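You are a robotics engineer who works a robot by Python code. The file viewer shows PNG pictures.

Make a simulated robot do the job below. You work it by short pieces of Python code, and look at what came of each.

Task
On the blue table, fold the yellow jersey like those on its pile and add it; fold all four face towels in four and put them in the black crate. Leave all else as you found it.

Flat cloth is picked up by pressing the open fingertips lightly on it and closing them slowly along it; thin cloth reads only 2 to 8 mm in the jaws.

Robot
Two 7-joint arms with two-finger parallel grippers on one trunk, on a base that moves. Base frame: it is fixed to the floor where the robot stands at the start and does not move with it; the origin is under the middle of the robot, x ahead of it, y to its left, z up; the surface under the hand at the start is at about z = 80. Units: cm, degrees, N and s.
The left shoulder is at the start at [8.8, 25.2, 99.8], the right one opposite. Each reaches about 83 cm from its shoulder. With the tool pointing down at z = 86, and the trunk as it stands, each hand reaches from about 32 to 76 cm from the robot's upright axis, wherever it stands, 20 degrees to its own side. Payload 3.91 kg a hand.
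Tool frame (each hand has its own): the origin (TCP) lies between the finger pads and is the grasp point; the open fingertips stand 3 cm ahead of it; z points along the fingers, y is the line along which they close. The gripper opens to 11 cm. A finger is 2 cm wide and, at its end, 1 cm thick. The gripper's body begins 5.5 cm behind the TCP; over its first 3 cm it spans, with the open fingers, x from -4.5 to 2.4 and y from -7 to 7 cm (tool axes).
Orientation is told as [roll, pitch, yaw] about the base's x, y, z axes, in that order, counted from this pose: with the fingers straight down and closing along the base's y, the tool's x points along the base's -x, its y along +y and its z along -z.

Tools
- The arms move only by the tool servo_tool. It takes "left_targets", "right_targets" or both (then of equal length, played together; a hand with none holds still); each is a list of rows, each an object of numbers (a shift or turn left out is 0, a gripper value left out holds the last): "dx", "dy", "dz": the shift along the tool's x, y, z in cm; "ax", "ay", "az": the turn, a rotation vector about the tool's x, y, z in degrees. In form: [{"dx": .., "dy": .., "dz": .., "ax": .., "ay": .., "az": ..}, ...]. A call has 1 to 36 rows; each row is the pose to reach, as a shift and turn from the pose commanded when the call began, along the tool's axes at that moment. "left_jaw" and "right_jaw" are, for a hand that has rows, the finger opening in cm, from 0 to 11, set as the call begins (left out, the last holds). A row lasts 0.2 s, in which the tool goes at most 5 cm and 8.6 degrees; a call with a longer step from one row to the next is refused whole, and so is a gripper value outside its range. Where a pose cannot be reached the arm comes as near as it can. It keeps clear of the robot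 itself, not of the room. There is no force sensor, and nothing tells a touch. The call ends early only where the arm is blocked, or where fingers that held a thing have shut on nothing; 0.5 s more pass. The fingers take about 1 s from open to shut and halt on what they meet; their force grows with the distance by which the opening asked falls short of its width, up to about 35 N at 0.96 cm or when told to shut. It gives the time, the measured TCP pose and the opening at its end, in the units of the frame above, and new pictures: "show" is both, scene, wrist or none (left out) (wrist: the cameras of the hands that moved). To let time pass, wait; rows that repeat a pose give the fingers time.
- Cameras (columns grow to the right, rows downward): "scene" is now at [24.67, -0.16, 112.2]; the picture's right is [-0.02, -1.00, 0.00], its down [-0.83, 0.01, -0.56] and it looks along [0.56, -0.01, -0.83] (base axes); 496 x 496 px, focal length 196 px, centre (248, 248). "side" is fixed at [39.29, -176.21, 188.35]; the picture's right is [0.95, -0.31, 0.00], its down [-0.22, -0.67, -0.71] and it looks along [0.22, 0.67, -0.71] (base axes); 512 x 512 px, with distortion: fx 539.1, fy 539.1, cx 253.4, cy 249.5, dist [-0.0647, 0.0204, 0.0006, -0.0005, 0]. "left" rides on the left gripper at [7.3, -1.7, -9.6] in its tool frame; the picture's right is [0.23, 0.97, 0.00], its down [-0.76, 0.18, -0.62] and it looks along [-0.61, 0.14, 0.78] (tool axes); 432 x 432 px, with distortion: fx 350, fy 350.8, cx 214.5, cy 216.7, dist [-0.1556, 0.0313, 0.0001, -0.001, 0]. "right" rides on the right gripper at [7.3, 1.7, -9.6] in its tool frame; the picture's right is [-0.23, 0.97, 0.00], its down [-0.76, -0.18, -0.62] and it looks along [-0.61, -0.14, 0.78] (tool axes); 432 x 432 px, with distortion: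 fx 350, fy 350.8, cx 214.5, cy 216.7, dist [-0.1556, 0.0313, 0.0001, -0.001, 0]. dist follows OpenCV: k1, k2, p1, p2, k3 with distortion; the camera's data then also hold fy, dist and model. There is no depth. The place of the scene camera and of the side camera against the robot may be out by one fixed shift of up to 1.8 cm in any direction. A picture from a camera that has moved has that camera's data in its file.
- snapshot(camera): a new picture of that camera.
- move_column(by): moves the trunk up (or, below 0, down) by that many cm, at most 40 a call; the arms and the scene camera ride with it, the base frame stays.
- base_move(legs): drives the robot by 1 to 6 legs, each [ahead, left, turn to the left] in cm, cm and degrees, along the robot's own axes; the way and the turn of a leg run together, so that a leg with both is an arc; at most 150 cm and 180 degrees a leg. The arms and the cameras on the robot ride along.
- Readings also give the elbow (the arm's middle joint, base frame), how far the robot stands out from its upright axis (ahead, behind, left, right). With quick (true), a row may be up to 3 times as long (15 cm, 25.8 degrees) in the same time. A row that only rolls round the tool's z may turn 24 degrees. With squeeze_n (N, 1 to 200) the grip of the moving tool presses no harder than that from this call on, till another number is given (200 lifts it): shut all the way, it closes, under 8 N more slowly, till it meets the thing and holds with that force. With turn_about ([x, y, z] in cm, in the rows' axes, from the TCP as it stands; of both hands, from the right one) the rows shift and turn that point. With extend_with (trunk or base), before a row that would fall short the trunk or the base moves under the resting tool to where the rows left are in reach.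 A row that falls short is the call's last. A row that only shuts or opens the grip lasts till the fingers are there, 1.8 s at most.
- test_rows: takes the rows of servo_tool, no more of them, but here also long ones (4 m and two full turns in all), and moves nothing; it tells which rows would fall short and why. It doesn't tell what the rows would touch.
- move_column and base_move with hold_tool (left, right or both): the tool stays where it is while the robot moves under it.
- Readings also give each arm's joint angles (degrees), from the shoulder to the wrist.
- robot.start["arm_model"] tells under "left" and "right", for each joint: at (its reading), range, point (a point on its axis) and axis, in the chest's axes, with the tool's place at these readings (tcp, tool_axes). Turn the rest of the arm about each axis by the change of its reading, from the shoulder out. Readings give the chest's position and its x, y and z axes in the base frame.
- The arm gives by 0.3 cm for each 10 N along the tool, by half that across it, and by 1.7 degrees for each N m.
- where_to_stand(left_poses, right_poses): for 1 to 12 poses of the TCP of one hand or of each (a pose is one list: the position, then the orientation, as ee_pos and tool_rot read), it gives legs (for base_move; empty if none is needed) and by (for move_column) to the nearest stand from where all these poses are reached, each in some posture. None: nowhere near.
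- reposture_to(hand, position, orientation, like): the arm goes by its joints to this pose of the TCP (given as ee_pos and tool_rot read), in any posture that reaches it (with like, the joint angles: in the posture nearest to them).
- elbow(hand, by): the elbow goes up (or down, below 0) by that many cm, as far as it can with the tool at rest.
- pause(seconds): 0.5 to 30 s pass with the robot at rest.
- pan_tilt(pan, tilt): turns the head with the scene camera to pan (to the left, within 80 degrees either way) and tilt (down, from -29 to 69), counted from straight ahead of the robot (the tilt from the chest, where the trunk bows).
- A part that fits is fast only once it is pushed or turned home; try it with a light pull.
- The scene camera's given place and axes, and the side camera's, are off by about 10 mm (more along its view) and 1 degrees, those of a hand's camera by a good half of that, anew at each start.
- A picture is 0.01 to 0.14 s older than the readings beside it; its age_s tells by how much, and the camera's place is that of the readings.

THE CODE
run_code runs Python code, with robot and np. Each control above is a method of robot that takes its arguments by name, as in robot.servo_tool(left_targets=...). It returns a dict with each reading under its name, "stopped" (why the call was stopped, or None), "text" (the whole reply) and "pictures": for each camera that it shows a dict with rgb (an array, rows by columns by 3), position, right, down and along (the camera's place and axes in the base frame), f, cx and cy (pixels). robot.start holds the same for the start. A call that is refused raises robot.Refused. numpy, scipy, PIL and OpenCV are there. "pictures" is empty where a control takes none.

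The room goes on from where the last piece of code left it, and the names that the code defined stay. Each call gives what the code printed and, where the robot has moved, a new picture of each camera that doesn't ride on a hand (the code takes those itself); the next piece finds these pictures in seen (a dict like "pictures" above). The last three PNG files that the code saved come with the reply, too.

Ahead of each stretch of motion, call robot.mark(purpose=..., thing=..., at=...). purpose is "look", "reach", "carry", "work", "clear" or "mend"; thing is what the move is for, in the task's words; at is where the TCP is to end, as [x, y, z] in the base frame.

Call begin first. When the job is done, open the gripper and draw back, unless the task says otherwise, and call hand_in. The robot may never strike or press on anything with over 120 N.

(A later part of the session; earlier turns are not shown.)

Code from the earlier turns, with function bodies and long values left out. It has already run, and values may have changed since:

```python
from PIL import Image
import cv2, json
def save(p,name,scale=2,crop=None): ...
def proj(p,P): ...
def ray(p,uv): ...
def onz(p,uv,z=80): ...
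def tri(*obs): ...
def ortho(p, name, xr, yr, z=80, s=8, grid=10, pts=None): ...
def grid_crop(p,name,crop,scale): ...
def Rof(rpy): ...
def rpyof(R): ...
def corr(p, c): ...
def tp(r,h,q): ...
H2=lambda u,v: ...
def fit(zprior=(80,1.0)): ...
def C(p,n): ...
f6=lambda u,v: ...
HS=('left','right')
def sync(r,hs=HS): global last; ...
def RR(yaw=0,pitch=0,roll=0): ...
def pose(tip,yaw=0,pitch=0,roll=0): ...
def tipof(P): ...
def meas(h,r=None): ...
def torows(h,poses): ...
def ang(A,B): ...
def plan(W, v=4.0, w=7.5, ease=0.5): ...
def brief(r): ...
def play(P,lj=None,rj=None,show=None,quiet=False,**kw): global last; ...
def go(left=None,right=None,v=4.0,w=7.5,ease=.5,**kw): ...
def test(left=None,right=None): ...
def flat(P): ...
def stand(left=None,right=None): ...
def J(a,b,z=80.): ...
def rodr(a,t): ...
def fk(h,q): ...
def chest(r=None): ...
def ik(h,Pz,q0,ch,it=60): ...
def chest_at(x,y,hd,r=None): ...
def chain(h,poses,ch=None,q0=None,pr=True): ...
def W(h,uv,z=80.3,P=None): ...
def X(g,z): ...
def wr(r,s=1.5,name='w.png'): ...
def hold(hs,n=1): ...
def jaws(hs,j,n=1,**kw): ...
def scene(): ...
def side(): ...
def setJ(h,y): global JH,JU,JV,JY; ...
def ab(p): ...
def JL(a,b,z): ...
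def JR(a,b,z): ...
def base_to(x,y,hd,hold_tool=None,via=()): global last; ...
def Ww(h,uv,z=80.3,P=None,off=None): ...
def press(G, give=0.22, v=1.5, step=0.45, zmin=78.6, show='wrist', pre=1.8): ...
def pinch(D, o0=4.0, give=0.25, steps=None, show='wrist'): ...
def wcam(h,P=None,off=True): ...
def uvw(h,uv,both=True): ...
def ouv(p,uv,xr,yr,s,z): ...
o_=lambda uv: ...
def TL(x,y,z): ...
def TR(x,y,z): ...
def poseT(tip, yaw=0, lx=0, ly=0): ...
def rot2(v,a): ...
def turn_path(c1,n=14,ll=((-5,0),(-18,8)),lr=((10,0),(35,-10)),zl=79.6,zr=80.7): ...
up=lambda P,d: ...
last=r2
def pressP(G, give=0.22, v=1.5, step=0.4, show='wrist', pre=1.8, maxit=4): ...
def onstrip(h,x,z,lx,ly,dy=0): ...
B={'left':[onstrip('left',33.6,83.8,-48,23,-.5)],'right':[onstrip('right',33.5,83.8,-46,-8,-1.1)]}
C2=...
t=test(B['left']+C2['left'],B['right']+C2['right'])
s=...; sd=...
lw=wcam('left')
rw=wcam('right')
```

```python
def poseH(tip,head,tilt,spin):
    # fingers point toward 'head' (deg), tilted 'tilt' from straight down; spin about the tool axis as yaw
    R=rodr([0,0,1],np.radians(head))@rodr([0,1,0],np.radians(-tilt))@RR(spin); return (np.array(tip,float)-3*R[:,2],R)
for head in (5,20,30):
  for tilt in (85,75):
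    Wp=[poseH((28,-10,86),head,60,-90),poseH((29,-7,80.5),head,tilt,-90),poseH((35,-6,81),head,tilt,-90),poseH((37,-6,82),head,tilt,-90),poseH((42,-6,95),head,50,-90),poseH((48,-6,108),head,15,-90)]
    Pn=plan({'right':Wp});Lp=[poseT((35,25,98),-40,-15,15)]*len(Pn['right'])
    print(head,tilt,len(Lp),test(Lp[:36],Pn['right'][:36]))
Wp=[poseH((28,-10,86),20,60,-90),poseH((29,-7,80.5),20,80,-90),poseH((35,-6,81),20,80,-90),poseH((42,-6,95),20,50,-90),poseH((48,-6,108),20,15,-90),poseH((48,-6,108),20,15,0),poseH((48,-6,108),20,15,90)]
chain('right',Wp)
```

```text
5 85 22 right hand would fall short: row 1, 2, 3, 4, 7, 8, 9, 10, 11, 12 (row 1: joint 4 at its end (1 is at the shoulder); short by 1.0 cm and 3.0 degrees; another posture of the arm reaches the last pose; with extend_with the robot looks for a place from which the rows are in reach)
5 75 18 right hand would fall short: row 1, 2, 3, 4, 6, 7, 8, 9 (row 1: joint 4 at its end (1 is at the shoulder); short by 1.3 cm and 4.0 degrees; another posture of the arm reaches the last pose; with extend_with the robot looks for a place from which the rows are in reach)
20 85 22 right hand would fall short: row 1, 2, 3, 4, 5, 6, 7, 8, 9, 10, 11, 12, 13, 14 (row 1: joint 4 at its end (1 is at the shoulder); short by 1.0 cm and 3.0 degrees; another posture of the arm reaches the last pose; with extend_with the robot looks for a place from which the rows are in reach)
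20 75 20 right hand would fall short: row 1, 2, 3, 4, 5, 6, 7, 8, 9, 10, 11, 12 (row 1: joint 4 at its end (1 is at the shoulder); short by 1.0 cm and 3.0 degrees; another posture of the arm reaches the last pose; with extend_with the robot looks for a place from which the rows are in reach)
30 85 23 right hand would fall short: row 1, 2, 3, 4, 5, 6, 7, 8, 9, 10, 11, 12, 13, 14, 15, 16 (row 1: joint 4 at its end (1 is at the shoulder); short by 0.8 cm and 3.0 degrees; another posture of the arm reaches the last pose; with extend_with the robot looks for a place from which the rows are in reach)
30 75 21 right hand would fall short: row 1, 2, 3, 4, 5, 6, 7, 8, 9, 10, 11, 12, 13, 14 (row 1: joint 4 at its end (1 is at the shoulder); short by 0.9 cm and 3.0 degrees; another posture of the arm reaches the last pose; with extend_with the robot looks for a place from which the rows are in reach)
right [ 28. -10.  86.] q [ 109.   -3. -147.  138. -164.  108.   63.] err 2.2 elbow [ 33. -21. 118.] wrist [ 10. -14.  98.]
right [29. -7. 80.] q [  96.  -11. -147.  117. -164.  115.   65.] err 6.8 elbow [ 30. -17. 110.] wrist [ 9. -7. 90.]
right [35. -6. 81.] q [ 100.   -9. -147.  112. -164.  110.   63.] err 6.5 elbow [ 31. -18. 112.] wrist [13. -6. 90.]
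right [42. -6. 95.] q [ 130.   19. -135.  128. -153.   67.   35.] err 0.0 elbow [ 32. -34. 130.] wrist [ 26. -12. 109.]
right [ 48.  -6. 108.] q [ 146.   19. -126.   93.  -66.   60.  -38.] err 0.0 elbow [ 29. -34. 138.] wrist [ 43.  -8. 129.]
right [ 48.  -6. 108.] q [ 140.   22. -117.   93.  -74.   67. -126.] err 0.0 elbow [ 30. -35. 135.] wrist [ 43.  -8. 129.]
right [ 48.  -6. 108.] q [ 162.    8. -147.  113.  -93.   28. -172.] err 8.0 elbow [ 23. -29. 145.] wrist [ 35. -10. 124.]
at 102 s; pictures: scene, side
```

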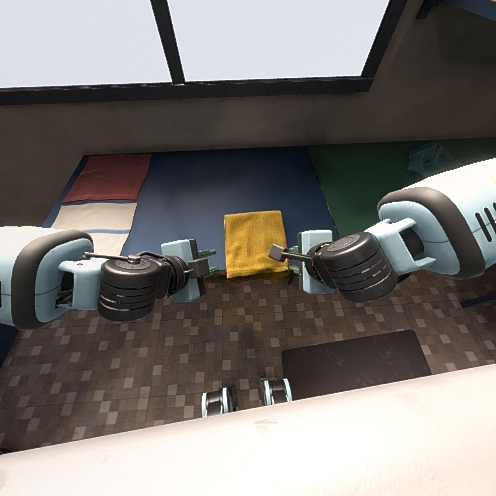

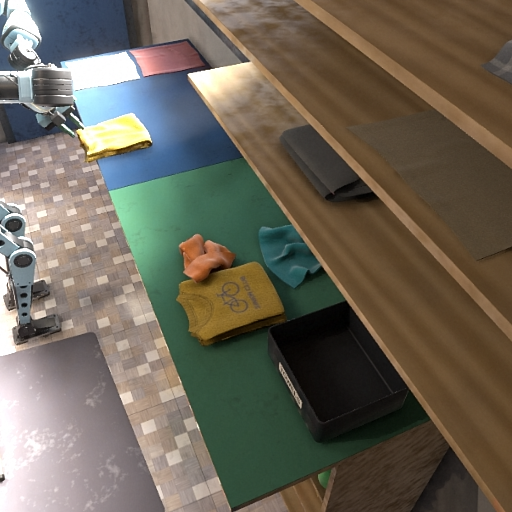

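```python
qR=np.array(last['right_joint angles'])
pre=poseH((27,-14,90),12,65,90)
seeds=[[105,35,-114,134,25,-58,27],[70,25,-70,125,10,-50,0],[90,30,-95,130,20,-60,20]]
for sd_ in seeds:
    q,e,P=ik('right',pre,sd_,chest(),it=150);print(q.round(0),round(e,2),P[3].round(0))
    cp,cR=chest();tr=[cp+cR@(lambda f:f[0]+3*f[1][:,2])(fk('right',qR+(q-qR)*t)) for t in np.linspace(0,1,9)];print(np.round(tr).tolist())
    Wp=[pre,poseH((28,-7,80),8,82,90),poseH((35,-6,80),8,85,90),poseH((37,-6,82),8,85,90),poseH((42,-6,95),8,50,90),poseH((46,-6,108),8,12,90),poseH((46,-6,108),8,12,0),poseH((46,-6,108),8,12,-90)]
    chain('right',Wp,q0=q)
```

```text
[  47.   41.  -95.  144.  -42. -101.   -7.] 0.45 [ 16. -47.  96.]
[[33.0, -15.0, 92.0], [21.0, -10.0, 88.0], [11.0, -4.0, 91.0], [6.0, 0.0, 98.0], [8.0, 3.0, 105.0], [15.0, 3.0, 109.0], [23.0, 0.0, 106.0], [28.0, -6.0, 98.0], [27.0, -14.0, 90.0]]
right [ 27. -14.  90.] q [ 41.  41. -89. 144. -43. -98. -10.] err 0.4 elbow [ 14. -48.  95.] wrist [  8. -18.  99.]
right [28. -7. 80.] q [ 36.  25. -93. 108. -66. -92.   8.] err 0.0 elbow [ 11. -40.  90.] wrist [  6. -10.  83.]
right [35. -6. 80.] q [ 42.  24. -89. 101. -63. -86.  11.] err 0.0 elbow [ 14. -39.  91.] wrist [13. -9. 82.]
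right [37. -6. 82.] q [ 44.  25. -88. 103. -60. -84.   9.] err 0.0 elbow [ 16. -39.  92.] wrist [15. -9. 84.]
right [42. -6. 95.] q [  60.   23.  -62.  125.    1. -102.  -25.] err 0.0 elbow [ 24. -37.  97.] wrist [ 25.  -8. 109.]
right [ 46.  -6. 108.] q [ 108.   23.  -72.   94.   78. -103.  -21.] err 0.0 elbow [ 34. -35. 120.] wrist [ 41.  -7. 130.]
right [ 46.  -6. 108.] q [ 112.   24.  -77.   94.   82. -100.   70.] err 0.0 elbow [ 34. -36. 122.] wrist [ 41.  -7. 130.]
right [ 46.  -6. 108.] q [114.  24. -80.  94.  84. -98. 160.] err 0.0 elbow [ 33. -36. 123.] wrist [ 41.  -7. 130.]
[ 35.  41. -83. 144. -45. -94. -14.] 0.45 [ 12. -48.  94.]
[[33.0, -15.0, 92.0], [21.0, -9.0, 88.0], [10.0, -4.0, 91.0], [6.0, 1.0, 99.0], [8.0, 3.0, 106.0], [15.0, 3.0, 110.0], [23.0, 0.0, 107.0], [28.0, -6.0, 99.0], [27.0, -14.0, 90.0]]
right [ 27. -14.  90.] q [ 33.  41. -81. 144. -45. -93. -15.] err 0.5 elbow [ 11. -48.  94.] wrist [  8. -18.  99.]
right [28. -7. 80.] q [ 29.  25. -86. 108. -70. -86.   5.] err 0.0 elbow [  8. -40.  89.] wrist [  6. -10.  83.]
right [35. -6. 80.] q [ 36.  23. -82. 101. -67. -80.   9.] err 0.0 elbow [ 12. -39.  90.] wrist [13. -9. 82.]
right [37. -6. 82.] q [ 38.  24. -80. 103. -64. -79.   6.] err 0.0 elbow [ 13. -39.  90.] wrist [15. -9. 84.]
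right [42. -6. 95.] q [  54.   19.  -55.  125.   -3. -102.  -32.] err 0.0 elbow [ 22. -35.  95.] wrist [ 25.  -8. 109.]
right [ 46.  -6. 108.] q [ 108.   23.  -72.   94.   78. -104.  -21.] err 0.0 elbow [ 34. -35. 120.] wrist [ 41.  -7. 130.]
right [ 46.  -6. 108.] q [ 112.   24.  -77.   94.   82. -100.   70.] err 0.0 elbow [ 34. -36. 122.] wrist [ 41.  -7. 130.]
right [ 46.  -6. 108.] q [114.  24. -80.  94.  83. -98. 160.] err 0.0 elbow [ 33. -36. 123.] wrist [ 41.  -7. 130.]
[  47.   41.  -95.  144.  -42. -101.   -7.] 0.45 [ 16. -47.  96.]
[[33.0, -15.0, 92.0], [21.0, -10.0, 88.0], [11.0, -4.0, 91.0], [6.0, 0.0, 98.0], [8.0, 3.0, 105.0], [15.0, 3.0, 109.0], [23.0, 0.0, 106.0], [28.0, -6.0, 99.0], [27.0, -14.0, 90.0]]
right [ 27. -14.  90.] q [ 41.  41. -89. 144. -43. -98. -10.] err 0.4 elbow [ 14. -48.  95.] wrist [  8. -18.  99.]
right [28. -7. 80.] q [ 36.  25. -93. 108. -66. -92.   8.] err 0.0 elbow [ 11. -40.  90.] wrist [  6. -10.  83.]
right [35. -6. 80.] q [ 42.  24. -89. 101. -63. -85.  11.] err 0.0 elbow [ 14. -39.  91.] wrist [13. -9. 82.]
right [37. -6. 82.] q [ 44.  25. -88. 103. -60. -84.   9.] err 0.0 elbow [ 16. -39.  92.] wrist [15. -9. 84.]
right [42. -6. 95.] q [  60.   22.  -62.  125.    1. -102.  -25.] err 0.0 elbow [ 24. -37.  97.] wrist [ 25.  -8. 109.]
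right [ 46.  -6. 108.] q [ 108.   23.  -72.   94.   78. -103.  -21.] err 0.0 elbow [ 34. -35. 120.] wrist [ 41.  -7. 130.]
right [ 46.  -6. 108.] q [ 112.   24.  -77.   94.   82. -100.   70.] err 0.0 elbow [ 34. -36. 122.] wrist [ 41.  -7. 130.]
right [ 46.  -6. 108.] q [114.  24. -80.  94.  84. -98. 160.] err 0.0 elbow [ 33. -36. 123.] wrist [ 41.  -7. 130.]
at 102 s; pictures: none, as the robot has not moved
```

```python
robot.mark(purpose="clear",thing="yellow jersey",at=[38,30,104])
r=go(left=[poseT((36,20,98),-45,-18,18),poseT((38,30,101),-10,-12,8)],quiet=True)
pre=poseH((30,-14,92),14,66,90)
q,e,P=ik('right',pre,[60,35,-90,135,-30,-90,0],chest(),it=150);print(q.round(0),e)
robot.mark(purpose="reach",thing="yellow jersey",at=[32,-6,81])
try:
    r=robot.reposture_to(hand='right',position=[float(x) for x in pre[0]],orientation=[float(x) for x in rpyof(pre[1])],like=[float(x) for x in q]);sync(r);print(r['text'])
except robot.Refused as ex: print('refused',ex)
```

```text
[ 49.  43. -89. 144. -37. -95.  -9.] 1.11851545941389
refused it found no way there; nothing moved
at 105 s; pictures: scene, side
```

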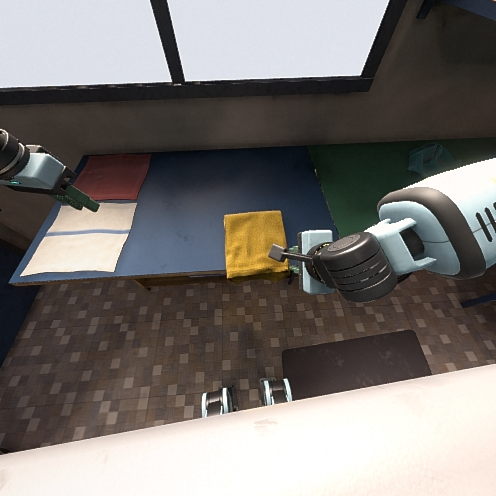

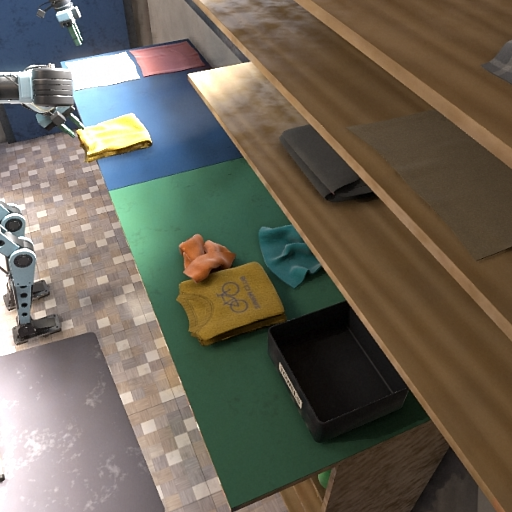

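```python
qR=np.array(last['right_joint angles']);cp,cR=chest()
def jpath(h,q0,q1,n=15):
    out=[]
    for t in np.linspace(0,1,n):
        p,R,P,A=fk(h,q0+(q1-q0)*t);out.append((cp+cR@p,cR@R,cp+P@cR.T))
    return out
def segd(p,a,b):
    t=np.clip((p-a)@(b-a)/((b-a)@(b-a)),0,1);return np.linalg.norm(p-a-t*(b-a))
rng=np.random.default_rng(0);res=[]
goal=np.array([36,25,-88,105,-65,-86,8.])
for i in range(4000):
    q=np.array([rng.uniform(20,125),rng.uniform(5,60),rng.uniform(-130,-50),rng.uniform(50,138),rng.uniform(-150,40),rng.uniform(-90,-15),rng.uniform(-30,50)])
    p,R,_,_=fk('right',q);p=cp+cR@p
    if not(89<p[2]<115 and p[0]>18): continue
    pa=jpath('right',qR,q,9);a,b_=pa[0][0],pa[-1][0]
    dev=max(segd(x[0],a,b_) for x in pa);zmin=min(x[0][2] for x in pa);xmin=min(x[0][0] for x in pa)
    if dev<17 and zmin>min(a[2],b_[2])-4.5 and xmin>14: res.append((np.abs(q-goal).max()+.3*np.abs(q-goal).sum(),q,dev,zmin,xmin,pa))
res.sort(key=lambda x:x[0]);print(len(res))
for c in res[:8]: print(c[1].round(0),'dev %.0f zmin %.0f xmin %.0f'%c[2:5],'tcp',c[5][-1][0].round(0),'z',c[5][-1][1][:,2].round(2),'elbow',c[5][-1][2][3].round(0))
```

```text
392
[  37.   40.  -88.  117. -103.  -65.    6.] dev 14 zmin 89 xmin 14 tcp [25. -8. 92.] z [0.73 0.57 0.38] elbow [ 12. -48.  94.]
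[ 72.  46. -96. 100. -65. -76.  43.] dev 16 zmin 91 xmin 25 tcp [ 52. -20.  96.] z [0.92 0.18 0.34] elbow [ 24. -48. 105.]
[  70.   42. -111.  126.  -88.  -76.   12.] dev 17 zmin 90 xmin 14 tcp [ 29.  -7. 101.] z [0.65 0.6  0.46] elbow [ 24. -47. 102.]
[ 43.  58. -72. 120. -98. -57.  15.] dev 17 zmin 91 xmin 21 tcp [ 38. -18.  99.] z [0.73 0.53 0.43] elbow [ 14. -55. 102.]
[  54.   20.  -91.   86. -100.  -84.   48.] dev 17 zmin 89 xmin 22 tcp [37. -2. 93.] z [0.7  0.3  0.65] elbow [ 20. -36.  94.]
[ 68.  30. -99.  85. -96. -56. -11.] dev 14 zmin 88 xmin 27 tcp [44. -2. 90.] z [0.59 0.73 0.35] elbow [ 25. -41. 100.]
[  75.   41. -111.   98.  -72.  -90.   39.] dev 16 zmin 89 xmin 24 tcp [ 46. -18.  93.] z [0.86 0.25 0.44] elbow [ 25. -46. 104.]
[ 65.  57. -75. 101. -49. -59. -21.] dev 16 zmin 92 xmin 26 tcp [ 57. -31.  98.] z [0.99 0.03 0.13] elbow [ 20. -54. 106.]
at 105 s; pictures: none, as the robot has not moved
```

```python
res=[]
for i in range(9000):
    q=np.array([rng.uniform(25,75),rng.uniform(20,60),rng.uniform(-115,-65),rng.uniform(90,130),rng.uniform(-115,-40),rng.uniform(-85,-35),rng.uniform(-10,30)])
    p,R,_,_=fk('right',q);p=cp+cR@p;zz=(cR@R)[:,2]
    if not(86<p[2]<98 and 20<p[0]<36 and zz[2]<.3 and zz[0]>.65): continue
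    pa=jpath('right',qR,q,11);a,b_=pa[0][0],pa[-1][0]
    dev=max(segd(x[0],a,b_) for x in pa);zmin=min(x[0][2] for x in pa);xmin=min(x[0][0] for x in pa)
    low=min([x[0][2] for x in pa if x[0][0]>26]+[99])
    if dev<18 and zmin>min(a[2],b_[2])-4.5 and xmin>15 and low>88: res.append((np.abs(q-goal).max()+.3*np.abs(q-goal).sum(),q,dev,zmin,xmin,pa))
res.sort(key=lambda x:x[0]);print(len(res))
for c in res[:5]:
    print(c[1].round(0),'dev %.0f zmin %.0f xmin %.0f'%c[2:5],'tcp',c[5][-1][0].round(0),'z',c[5][-1][1][:,2].round(2),'wrist',c[5][-1][2][5].round(0))
    p,R,_=c[5][-1];U,_,Vt=np.linalg.svd(R)
    try:
        r=robot.reposture_to(hand='right',position=[float(x) for x in p],orientation=[float(x) for x in rpyof(U@Vt)],like=[float(x) for x in c[1]]);sync(r);print(r['text']);break
    except robot.Refused as ex: print('refused',ex)
```

```text
42
[ 56.  22. -92. 106. -66. -57.  -1.] dev 17 zmin 89 xmin 15 tcp [32.  7. 91.] z [0.73 0.67 0.12] wrist [18. -6. 89.]
time_s: 109.4
left_ee_pos: [37.46, 30.37, 104.11]
left_tool_rot: [-5.9, -13.3, -9.4]
left_opening: 2.95
left_joint angles: [130.3, 56.1, -113.1, 105.0, 99.1, -67.3, 26.0]
left_elbow: [7.1, 48.5, 126.39]
right_ee_pos: [32.21, 6.69, 90.91]
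right_tool_rot: [-96.7, 11.9, 131.3]
right_opening: 3.03
right_joint angles: [57.1, 21.6, -93.6, 106.1, -65.4, -58.1, -0.1]
right_elbow: [21.5, -36.18, 94.6]
trunk travel left (down, up): [-45.7, 5.7]
robot x, y, heading: [-8.35, -6.24, 10.1]
stands out: [55.0, 28.0, 59.0, 41.0]
chest position: [-5.52, -5.8, 120.73]
chest axes: [[0.9287, 0.1631, -0.333], [-0.173, 0.9849, 0.0], [0.3279, 0.0576, 0.9429]]
head pan, tilt: [-8.1, 60.1]
at 109 s; pictures: scene, side
```

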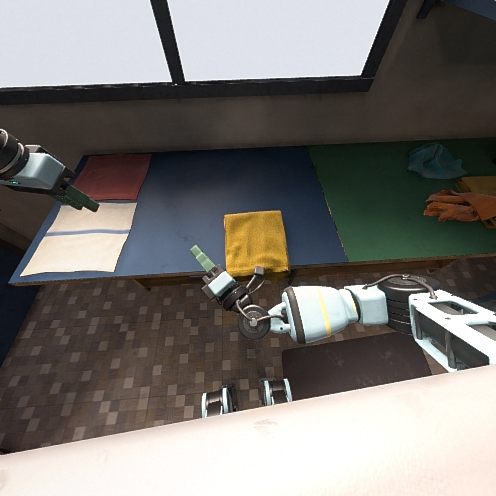

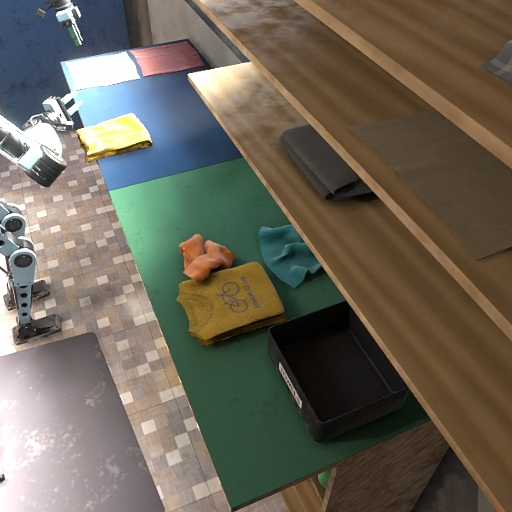

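```python
Wp=[poseH((28.5,0,88),24,92,90),poseH((26.5,-6.3,80.2),9,88,90)]
Pn=plan({'right':Wp},v=3.5);t=test(None,Pn['right']+[poseH((34.5,-5.5,80),9,88,90),poseH((36,-5.5,82),9,88,90)]);print(t)
if 'short' not in t:
    r=play(Pn,rj=7.5,show='wrist');save(r['pictures']['right'],'a.png',2)
    sd=side();grid_crop(sd,'b.png',(20,100,160,200),7);print(r['right_joint angles'])
```

```text
every row is in reach
t=111.4 stopped=None base=[-8.35, -6.23, 10.1]
 left tip [ 38.09  29.95 101.22] rot [-5.9, -13.3, -9.4] open 2.95  tcp-cmd [0.   0.   0.01]
 right tip [26.48 -6.33 80.17] rot [-88.1, 0.0, 99.0] open 7.51  tcp-cmd [-0.02 -0.03 -0.03]
[31.8, 23.1, -91.7, 103.6, -76.2, -90.2, 9.6]
at 111 s; pictures: scene, side, a.png, b.png
```

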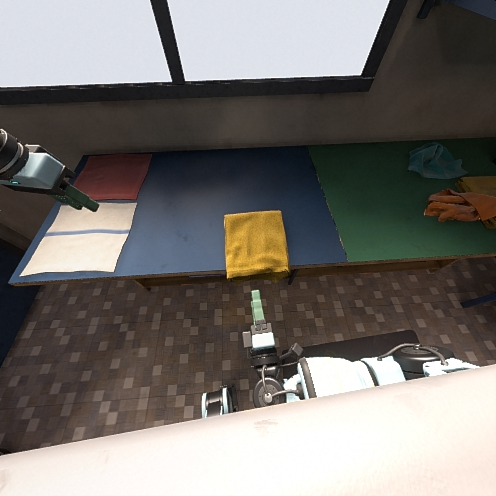

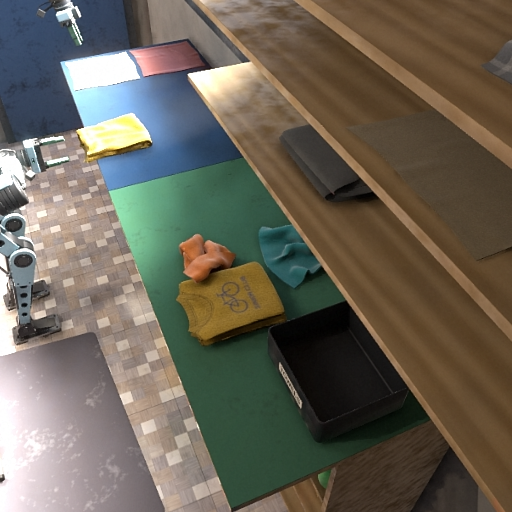

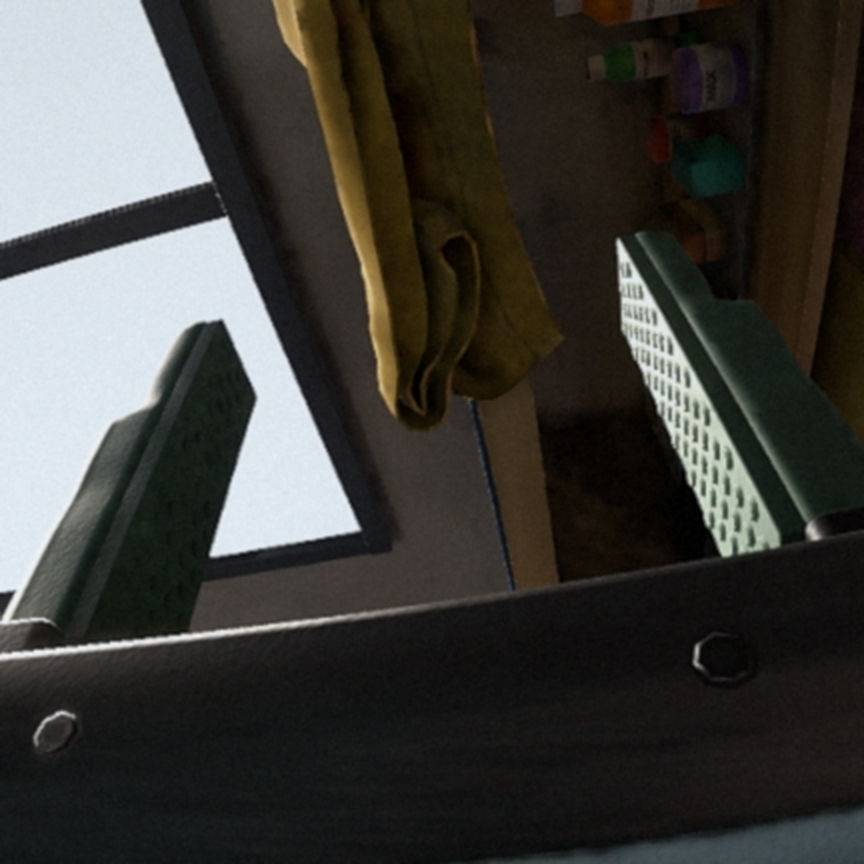

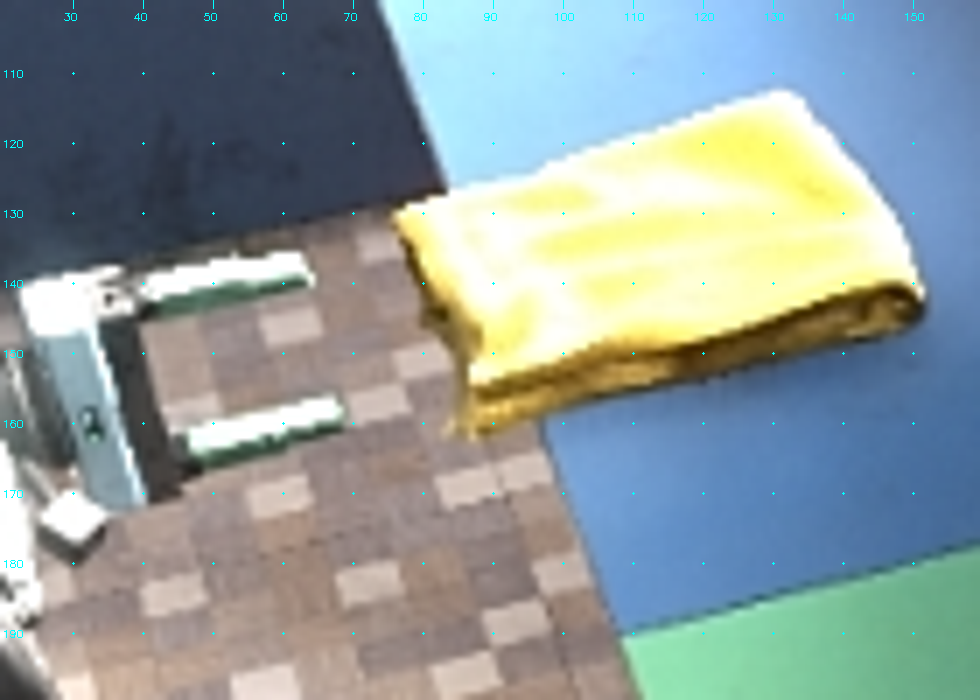

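```python
s=scene();grid_crop(s,'a.png',(210,240,310,340),9)
print('upper tip true',tri((s,(255.5,290.5)),(sd,(63.3,137))),'told',tp(last,'right',(0,-4.75,3)))
rw=wcam('right',off=False)
def onx(p,uv,x):
    o,d=ray(p,uv);return o+d*(x-o[0])/d[0]
for n,uv,x in [('collar tip L',(564,338),30.2),('hem L corner top',(400,420),30.3),('hem mid top',(335,160),32),('neck mid',(490,120),31.3),('table top edge',(478,420),33.5),('table low edge',(535,420),33.5)]:
    print(n,onx(rw,H2(*uv),x).round(1))
```

```text
upper tip true (array([25.02659814, -6.19109061, 84.98318502]), [0.16567589665898041, 0.1656758966589777]) told [26.63698415 -6.30631821 84.91792299]
collar tip L [30.2 -2.2 76.9]
hem L corner top [30.3 -0.2 82. ]
hem mid top [32.  -7.7 81.7]
neck mid [31.3 -8.1 77.9]
table top edge [33.5  3.8 79.9]
table low edge [33.5  4.4 77.9]
at 111 s; pictures: a.png
```

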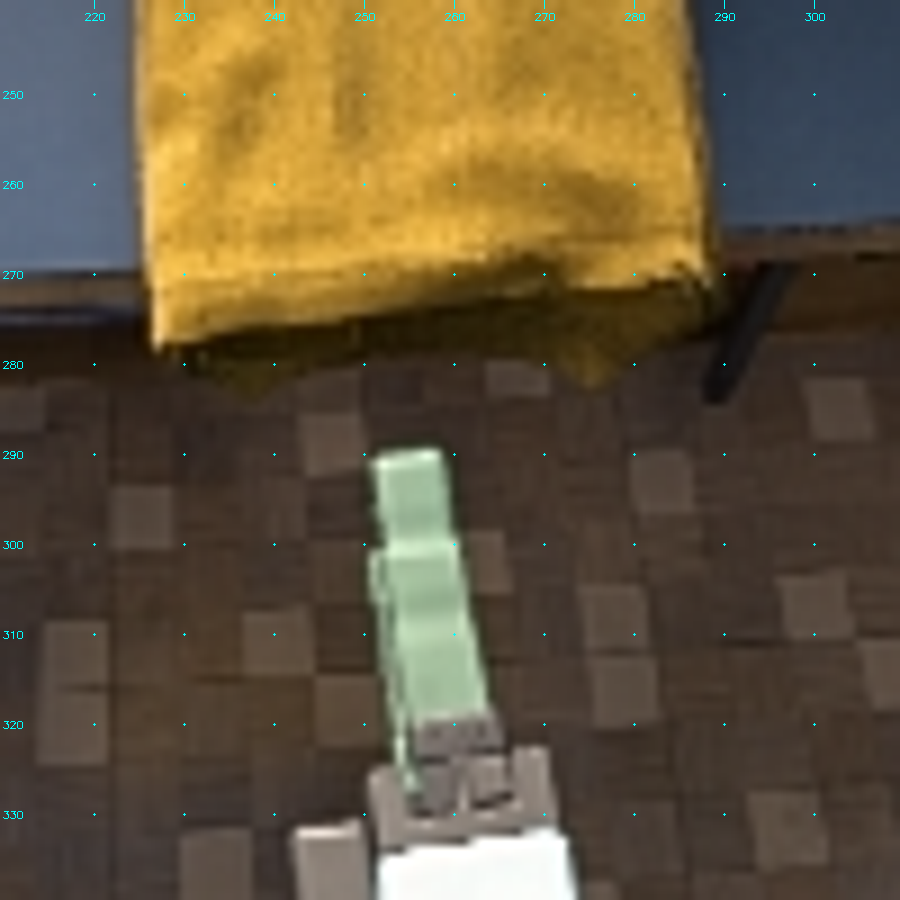

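```python
r=go(right=poseH((34.3,-5.7,80.2),8,88,90),v=2,ease=.9,show='wrist');A1=r['pictures']['right']
sd=side();grid_crop(sd,'b.png',(20,100,160,200),7);save(A1,'a.png',1.5)
```

```text
t=112.8 stopped=None base=[-8.35, -6.24, 10.1]
 left tip [ 38.09  29.94 101.21] rot [-5.9, -13.3, -9.4] open 2.95  tcp-cmd [ 0.   -0.01  0.  ]
 right tip [34.34 -5.73 80.25] rot [-88.1, 0.1, 98.0] open 7.51  tcp-cmd [ 0.04 -0.03  0.05]
at 113 s; pictures: scene, side, b.png, a.png
```

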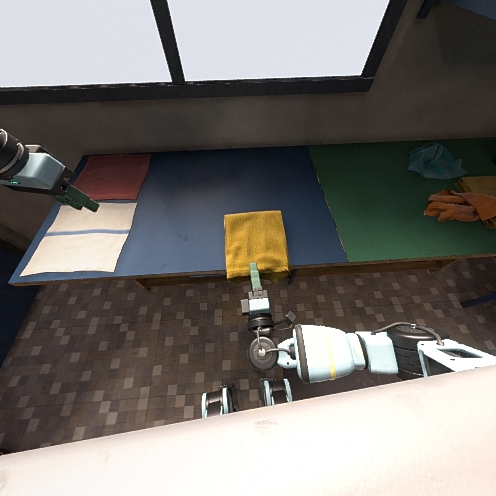

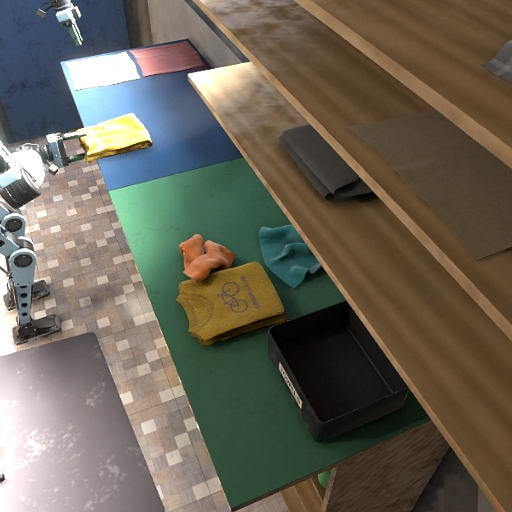

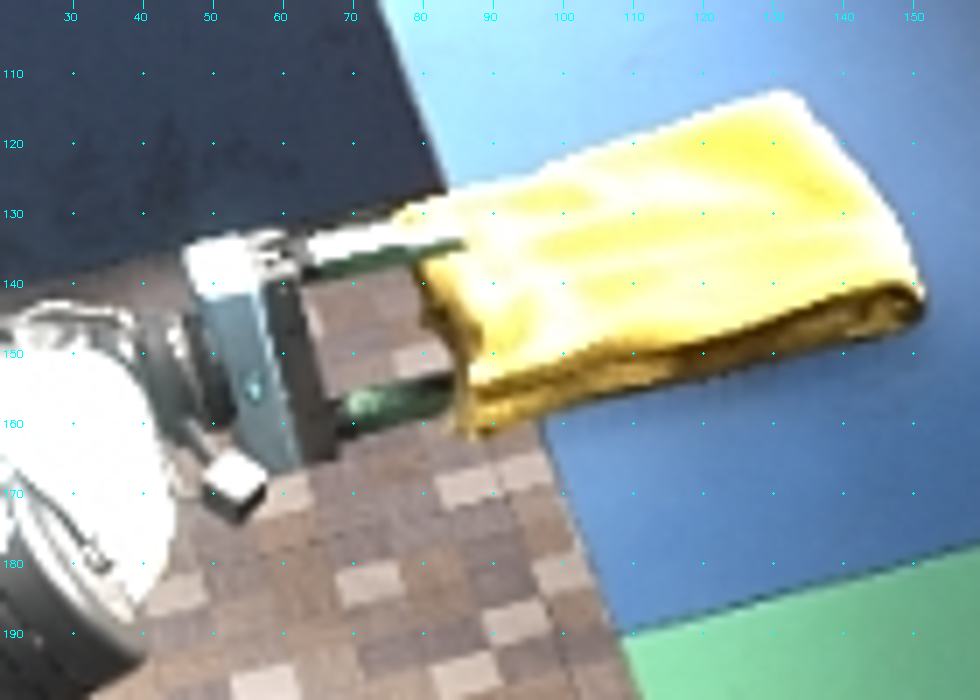

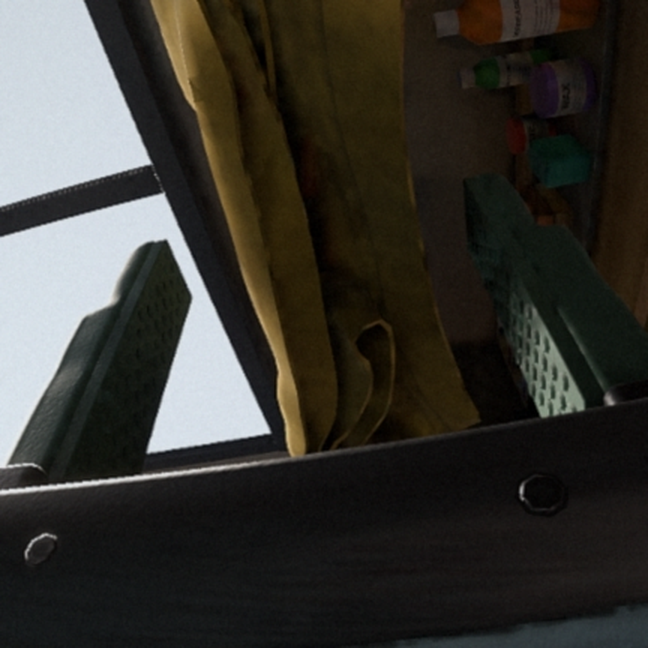

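```python
r=go(right=[poseH((34.3,-5.7,83.9),8,87,90),poseH((34.9,-5.65,84.0),8,86,90),poseH((37.0,-5.4,83.9),8,85,90)],v=1,ease=.3,rj=5.0,show='wrist')
sd=side();grid_crop(sd,'b.png',(20,100,160,200),7);save(r['pictures']['right'],'a.png',1.5)
```

```text
t=114.7 stopped=None base=[-8.35, -6.24, 10.1]
 left tip [ 38.09  29.95 101.2 ] rot [-5.9, -13.3, -9.4] open 2.95  tcp-cmd [ 0.    0.   -0.01]
 right tip [36.99 -5.44 83.89] rot [-85.4, 0.3, 98.0] open 5.01  tcp-cmd [-0.01 -0.03 -0.03]
at 115 s; pictures: scene, side, b.png, a.png
```

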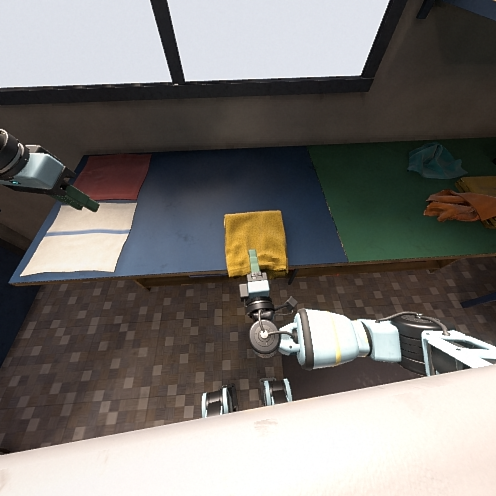

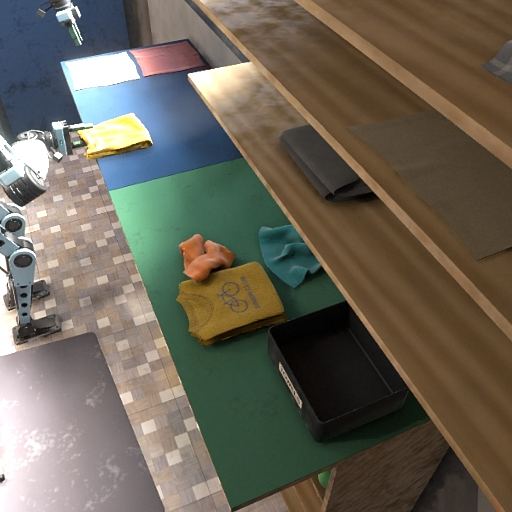

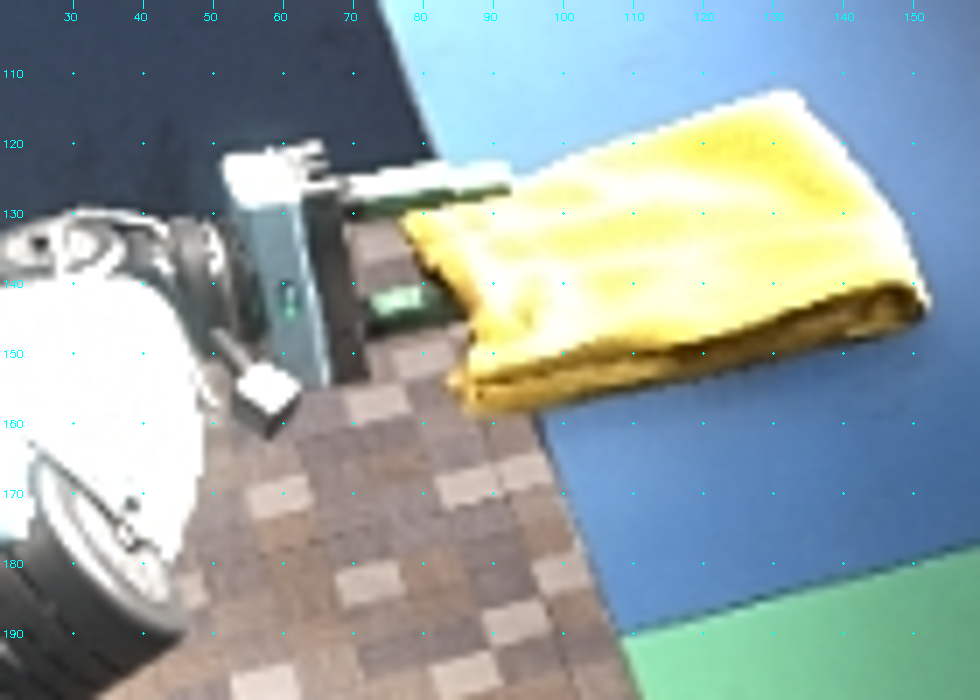

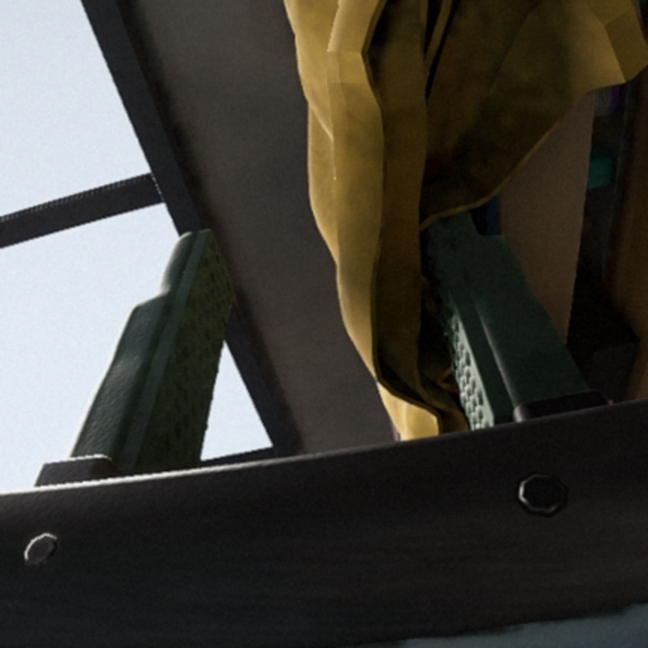

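```python
def overlay(h,name,pts,scale=2.2,gain=1.,P=None):
    p=C((P or last['pictures'])[h],h);im=np.clip(255*(np.asarray(p['rgb'])/255.)**(1/gain),0,255).astype(np.uint8)
    im=cv2.resize(im,None,fx=scale,fy=scale,interpolation=cv2.INTER_CUBIC)
    for q,lab in pts:
        u,v=(proj(p,q)+.5)*scale;cv2.circle(im,(int(u),int(v)),3,(255,0,0),-1)
        if lab: cv2.putText(im,lab,(int(u)+4,int(v)),0,.45,(255,255,255),1)
    Image.fromarray(im).save(name)
overlay('right','a.png',[(tp(last,'right',(x,y,3-d)),str(d) if x==1 else '') for x in(1,-1) for y in(2.5,-2.5) for d in range(0,5)],gain=1.8)
```

```text
at 115 s; pictures: a.png
```

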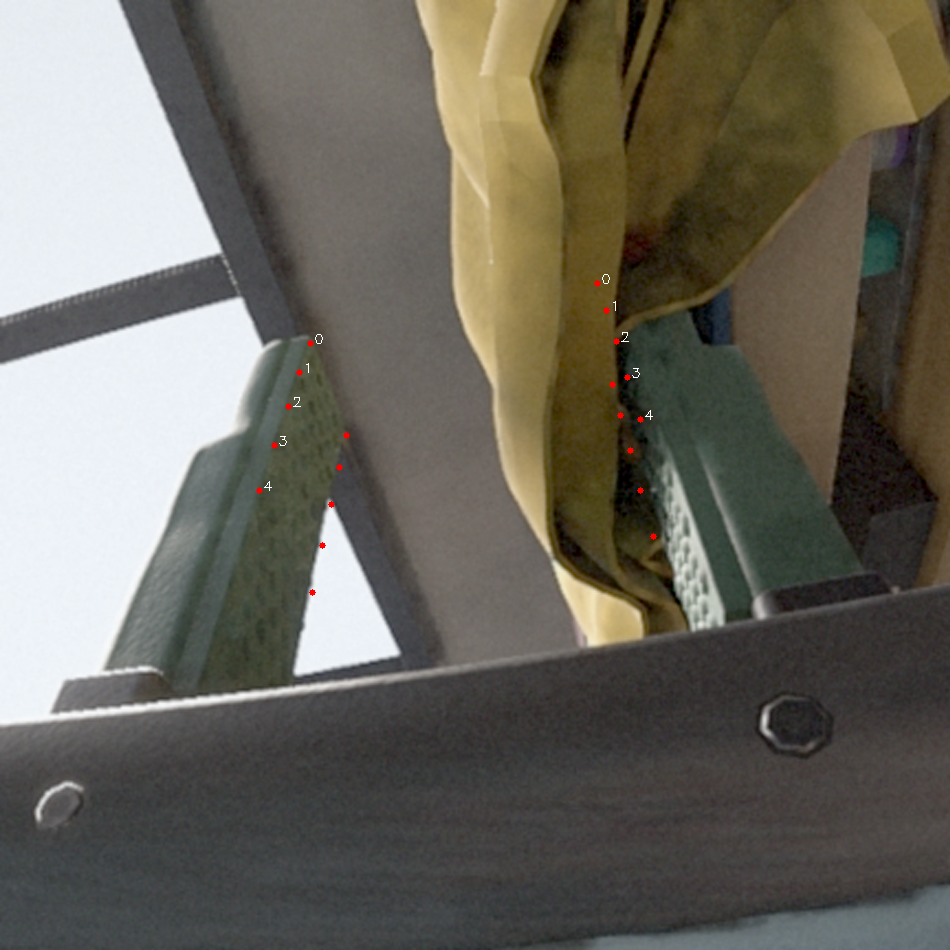

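```python
r=go(right=poseH((35.1,-5.65,83.8),8,85,90),v=1,quiet=True,show='wrist')
overlay('right','a.png',[(tp(last,'right',(x,y,3-d)),str(d) if x==1 else '') for x in(1,-1) for y in(2.5,-2.5) for d in range(0,5)],gain=1.8,scale=1.6)
r=play({'right':[poseH((35.05,-5.65,83.0),8,85,90)]},rj=2.6,quiet=True)
r=play({'right':[poseH((35.0,-5.65,82.4),8,85,90)]},rj=0,show='wrist')
overlay('right','b.png',[(tp(last,'right',(x,y,3-d)),str(d) if x==1 else '') for x in(1,) for y in(.3,-.3) for d in range(0,5)],gain=1.8,scale=1.6)
sd=side();grid_crop(sd,'c.png',(20,100,160,200),7)
```

```text
t=117.2 stopped=None base=[-8.35, -6.24, 10.1]
 left tip [ 38.09  29.94 101.22] rot [-5.9, -13.3, -9.4] open 2.95  tcp-cmd [ 0.   -0.01  0.01]
 right tip [34.99 -5.63 82.4 ] rot [-85.4, -0.2, 98.0] open 0.36  tcp-cmd [-0.01  0.02 -0.02]
at 117 s; pictures: scene, side, a.png, b.png, c.png
```

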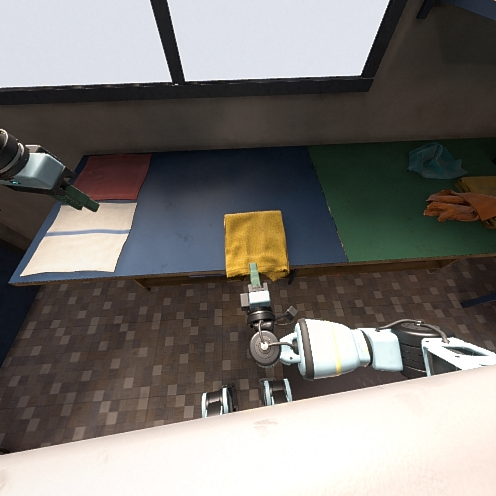

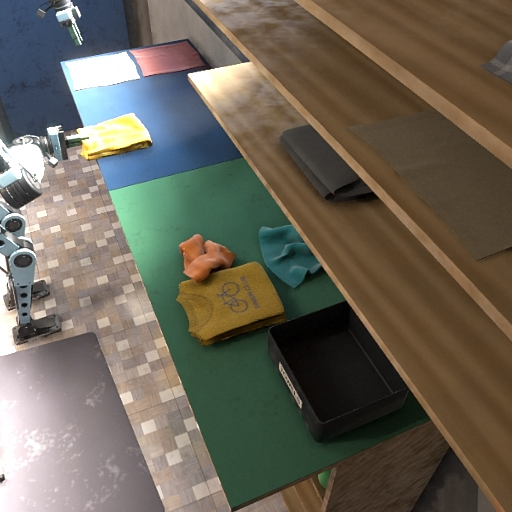

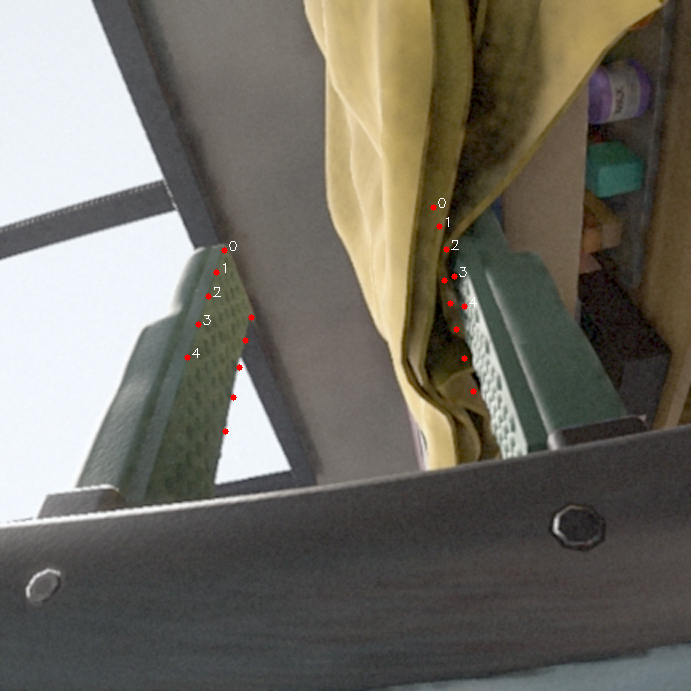

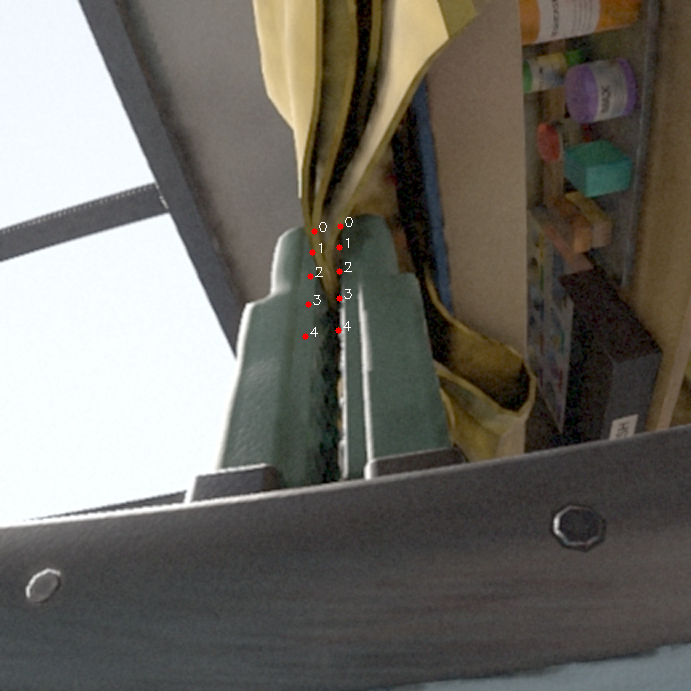

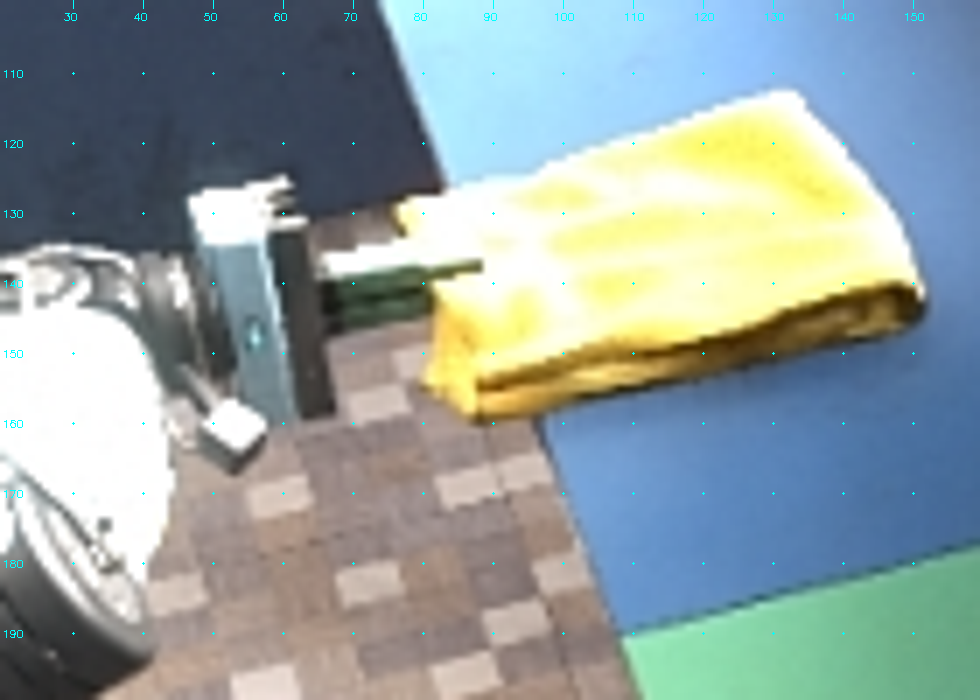

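```python
Wp=[poseH((36.5,-5.5,89),8,70,90),poseH((42,-5,98),8,45,90),poseH((48,-4.5,104),8,22,90),poseH((49,-4.5,108),8,12,90)]
Pn=plan({'right':Wp},v=2.2,w=6);t=test(None,Pn['right']);print(t)
if 'short' not in t:
    robot.mark(purpose="carry",thing="yellow jersey",at=[50,-93,88])
    r=play(Pn,show='wrist');save(r['pictures']['right'],'a.png',1.5)
    sd=side();grid_crop(sd,'c.png',(60,30,180,170),7);print(r['right_joint angles'])
```

```text
every row is in reach
t=121.0 stopped=None base=[-8.35, -6.24, 10.1]
 left tip [ 38.1   29.94 101.2 ] rot [-5.9, -13.3, -9.4] open 2.95  tcp-cmd [ 0.01 -0.01 -0.01]
 right tip [ 48.85  -4.55 108.04] rot [-12.2, -0.3, 98.1] open 0.36  tcp-cmd [-0.16 -0.06  0.04]
[96.5, 13.6, -53.8, 85.5, 60.4, -114.9, -30.9]
at 122 s; pictures: scene, side, a.png, c.png
```

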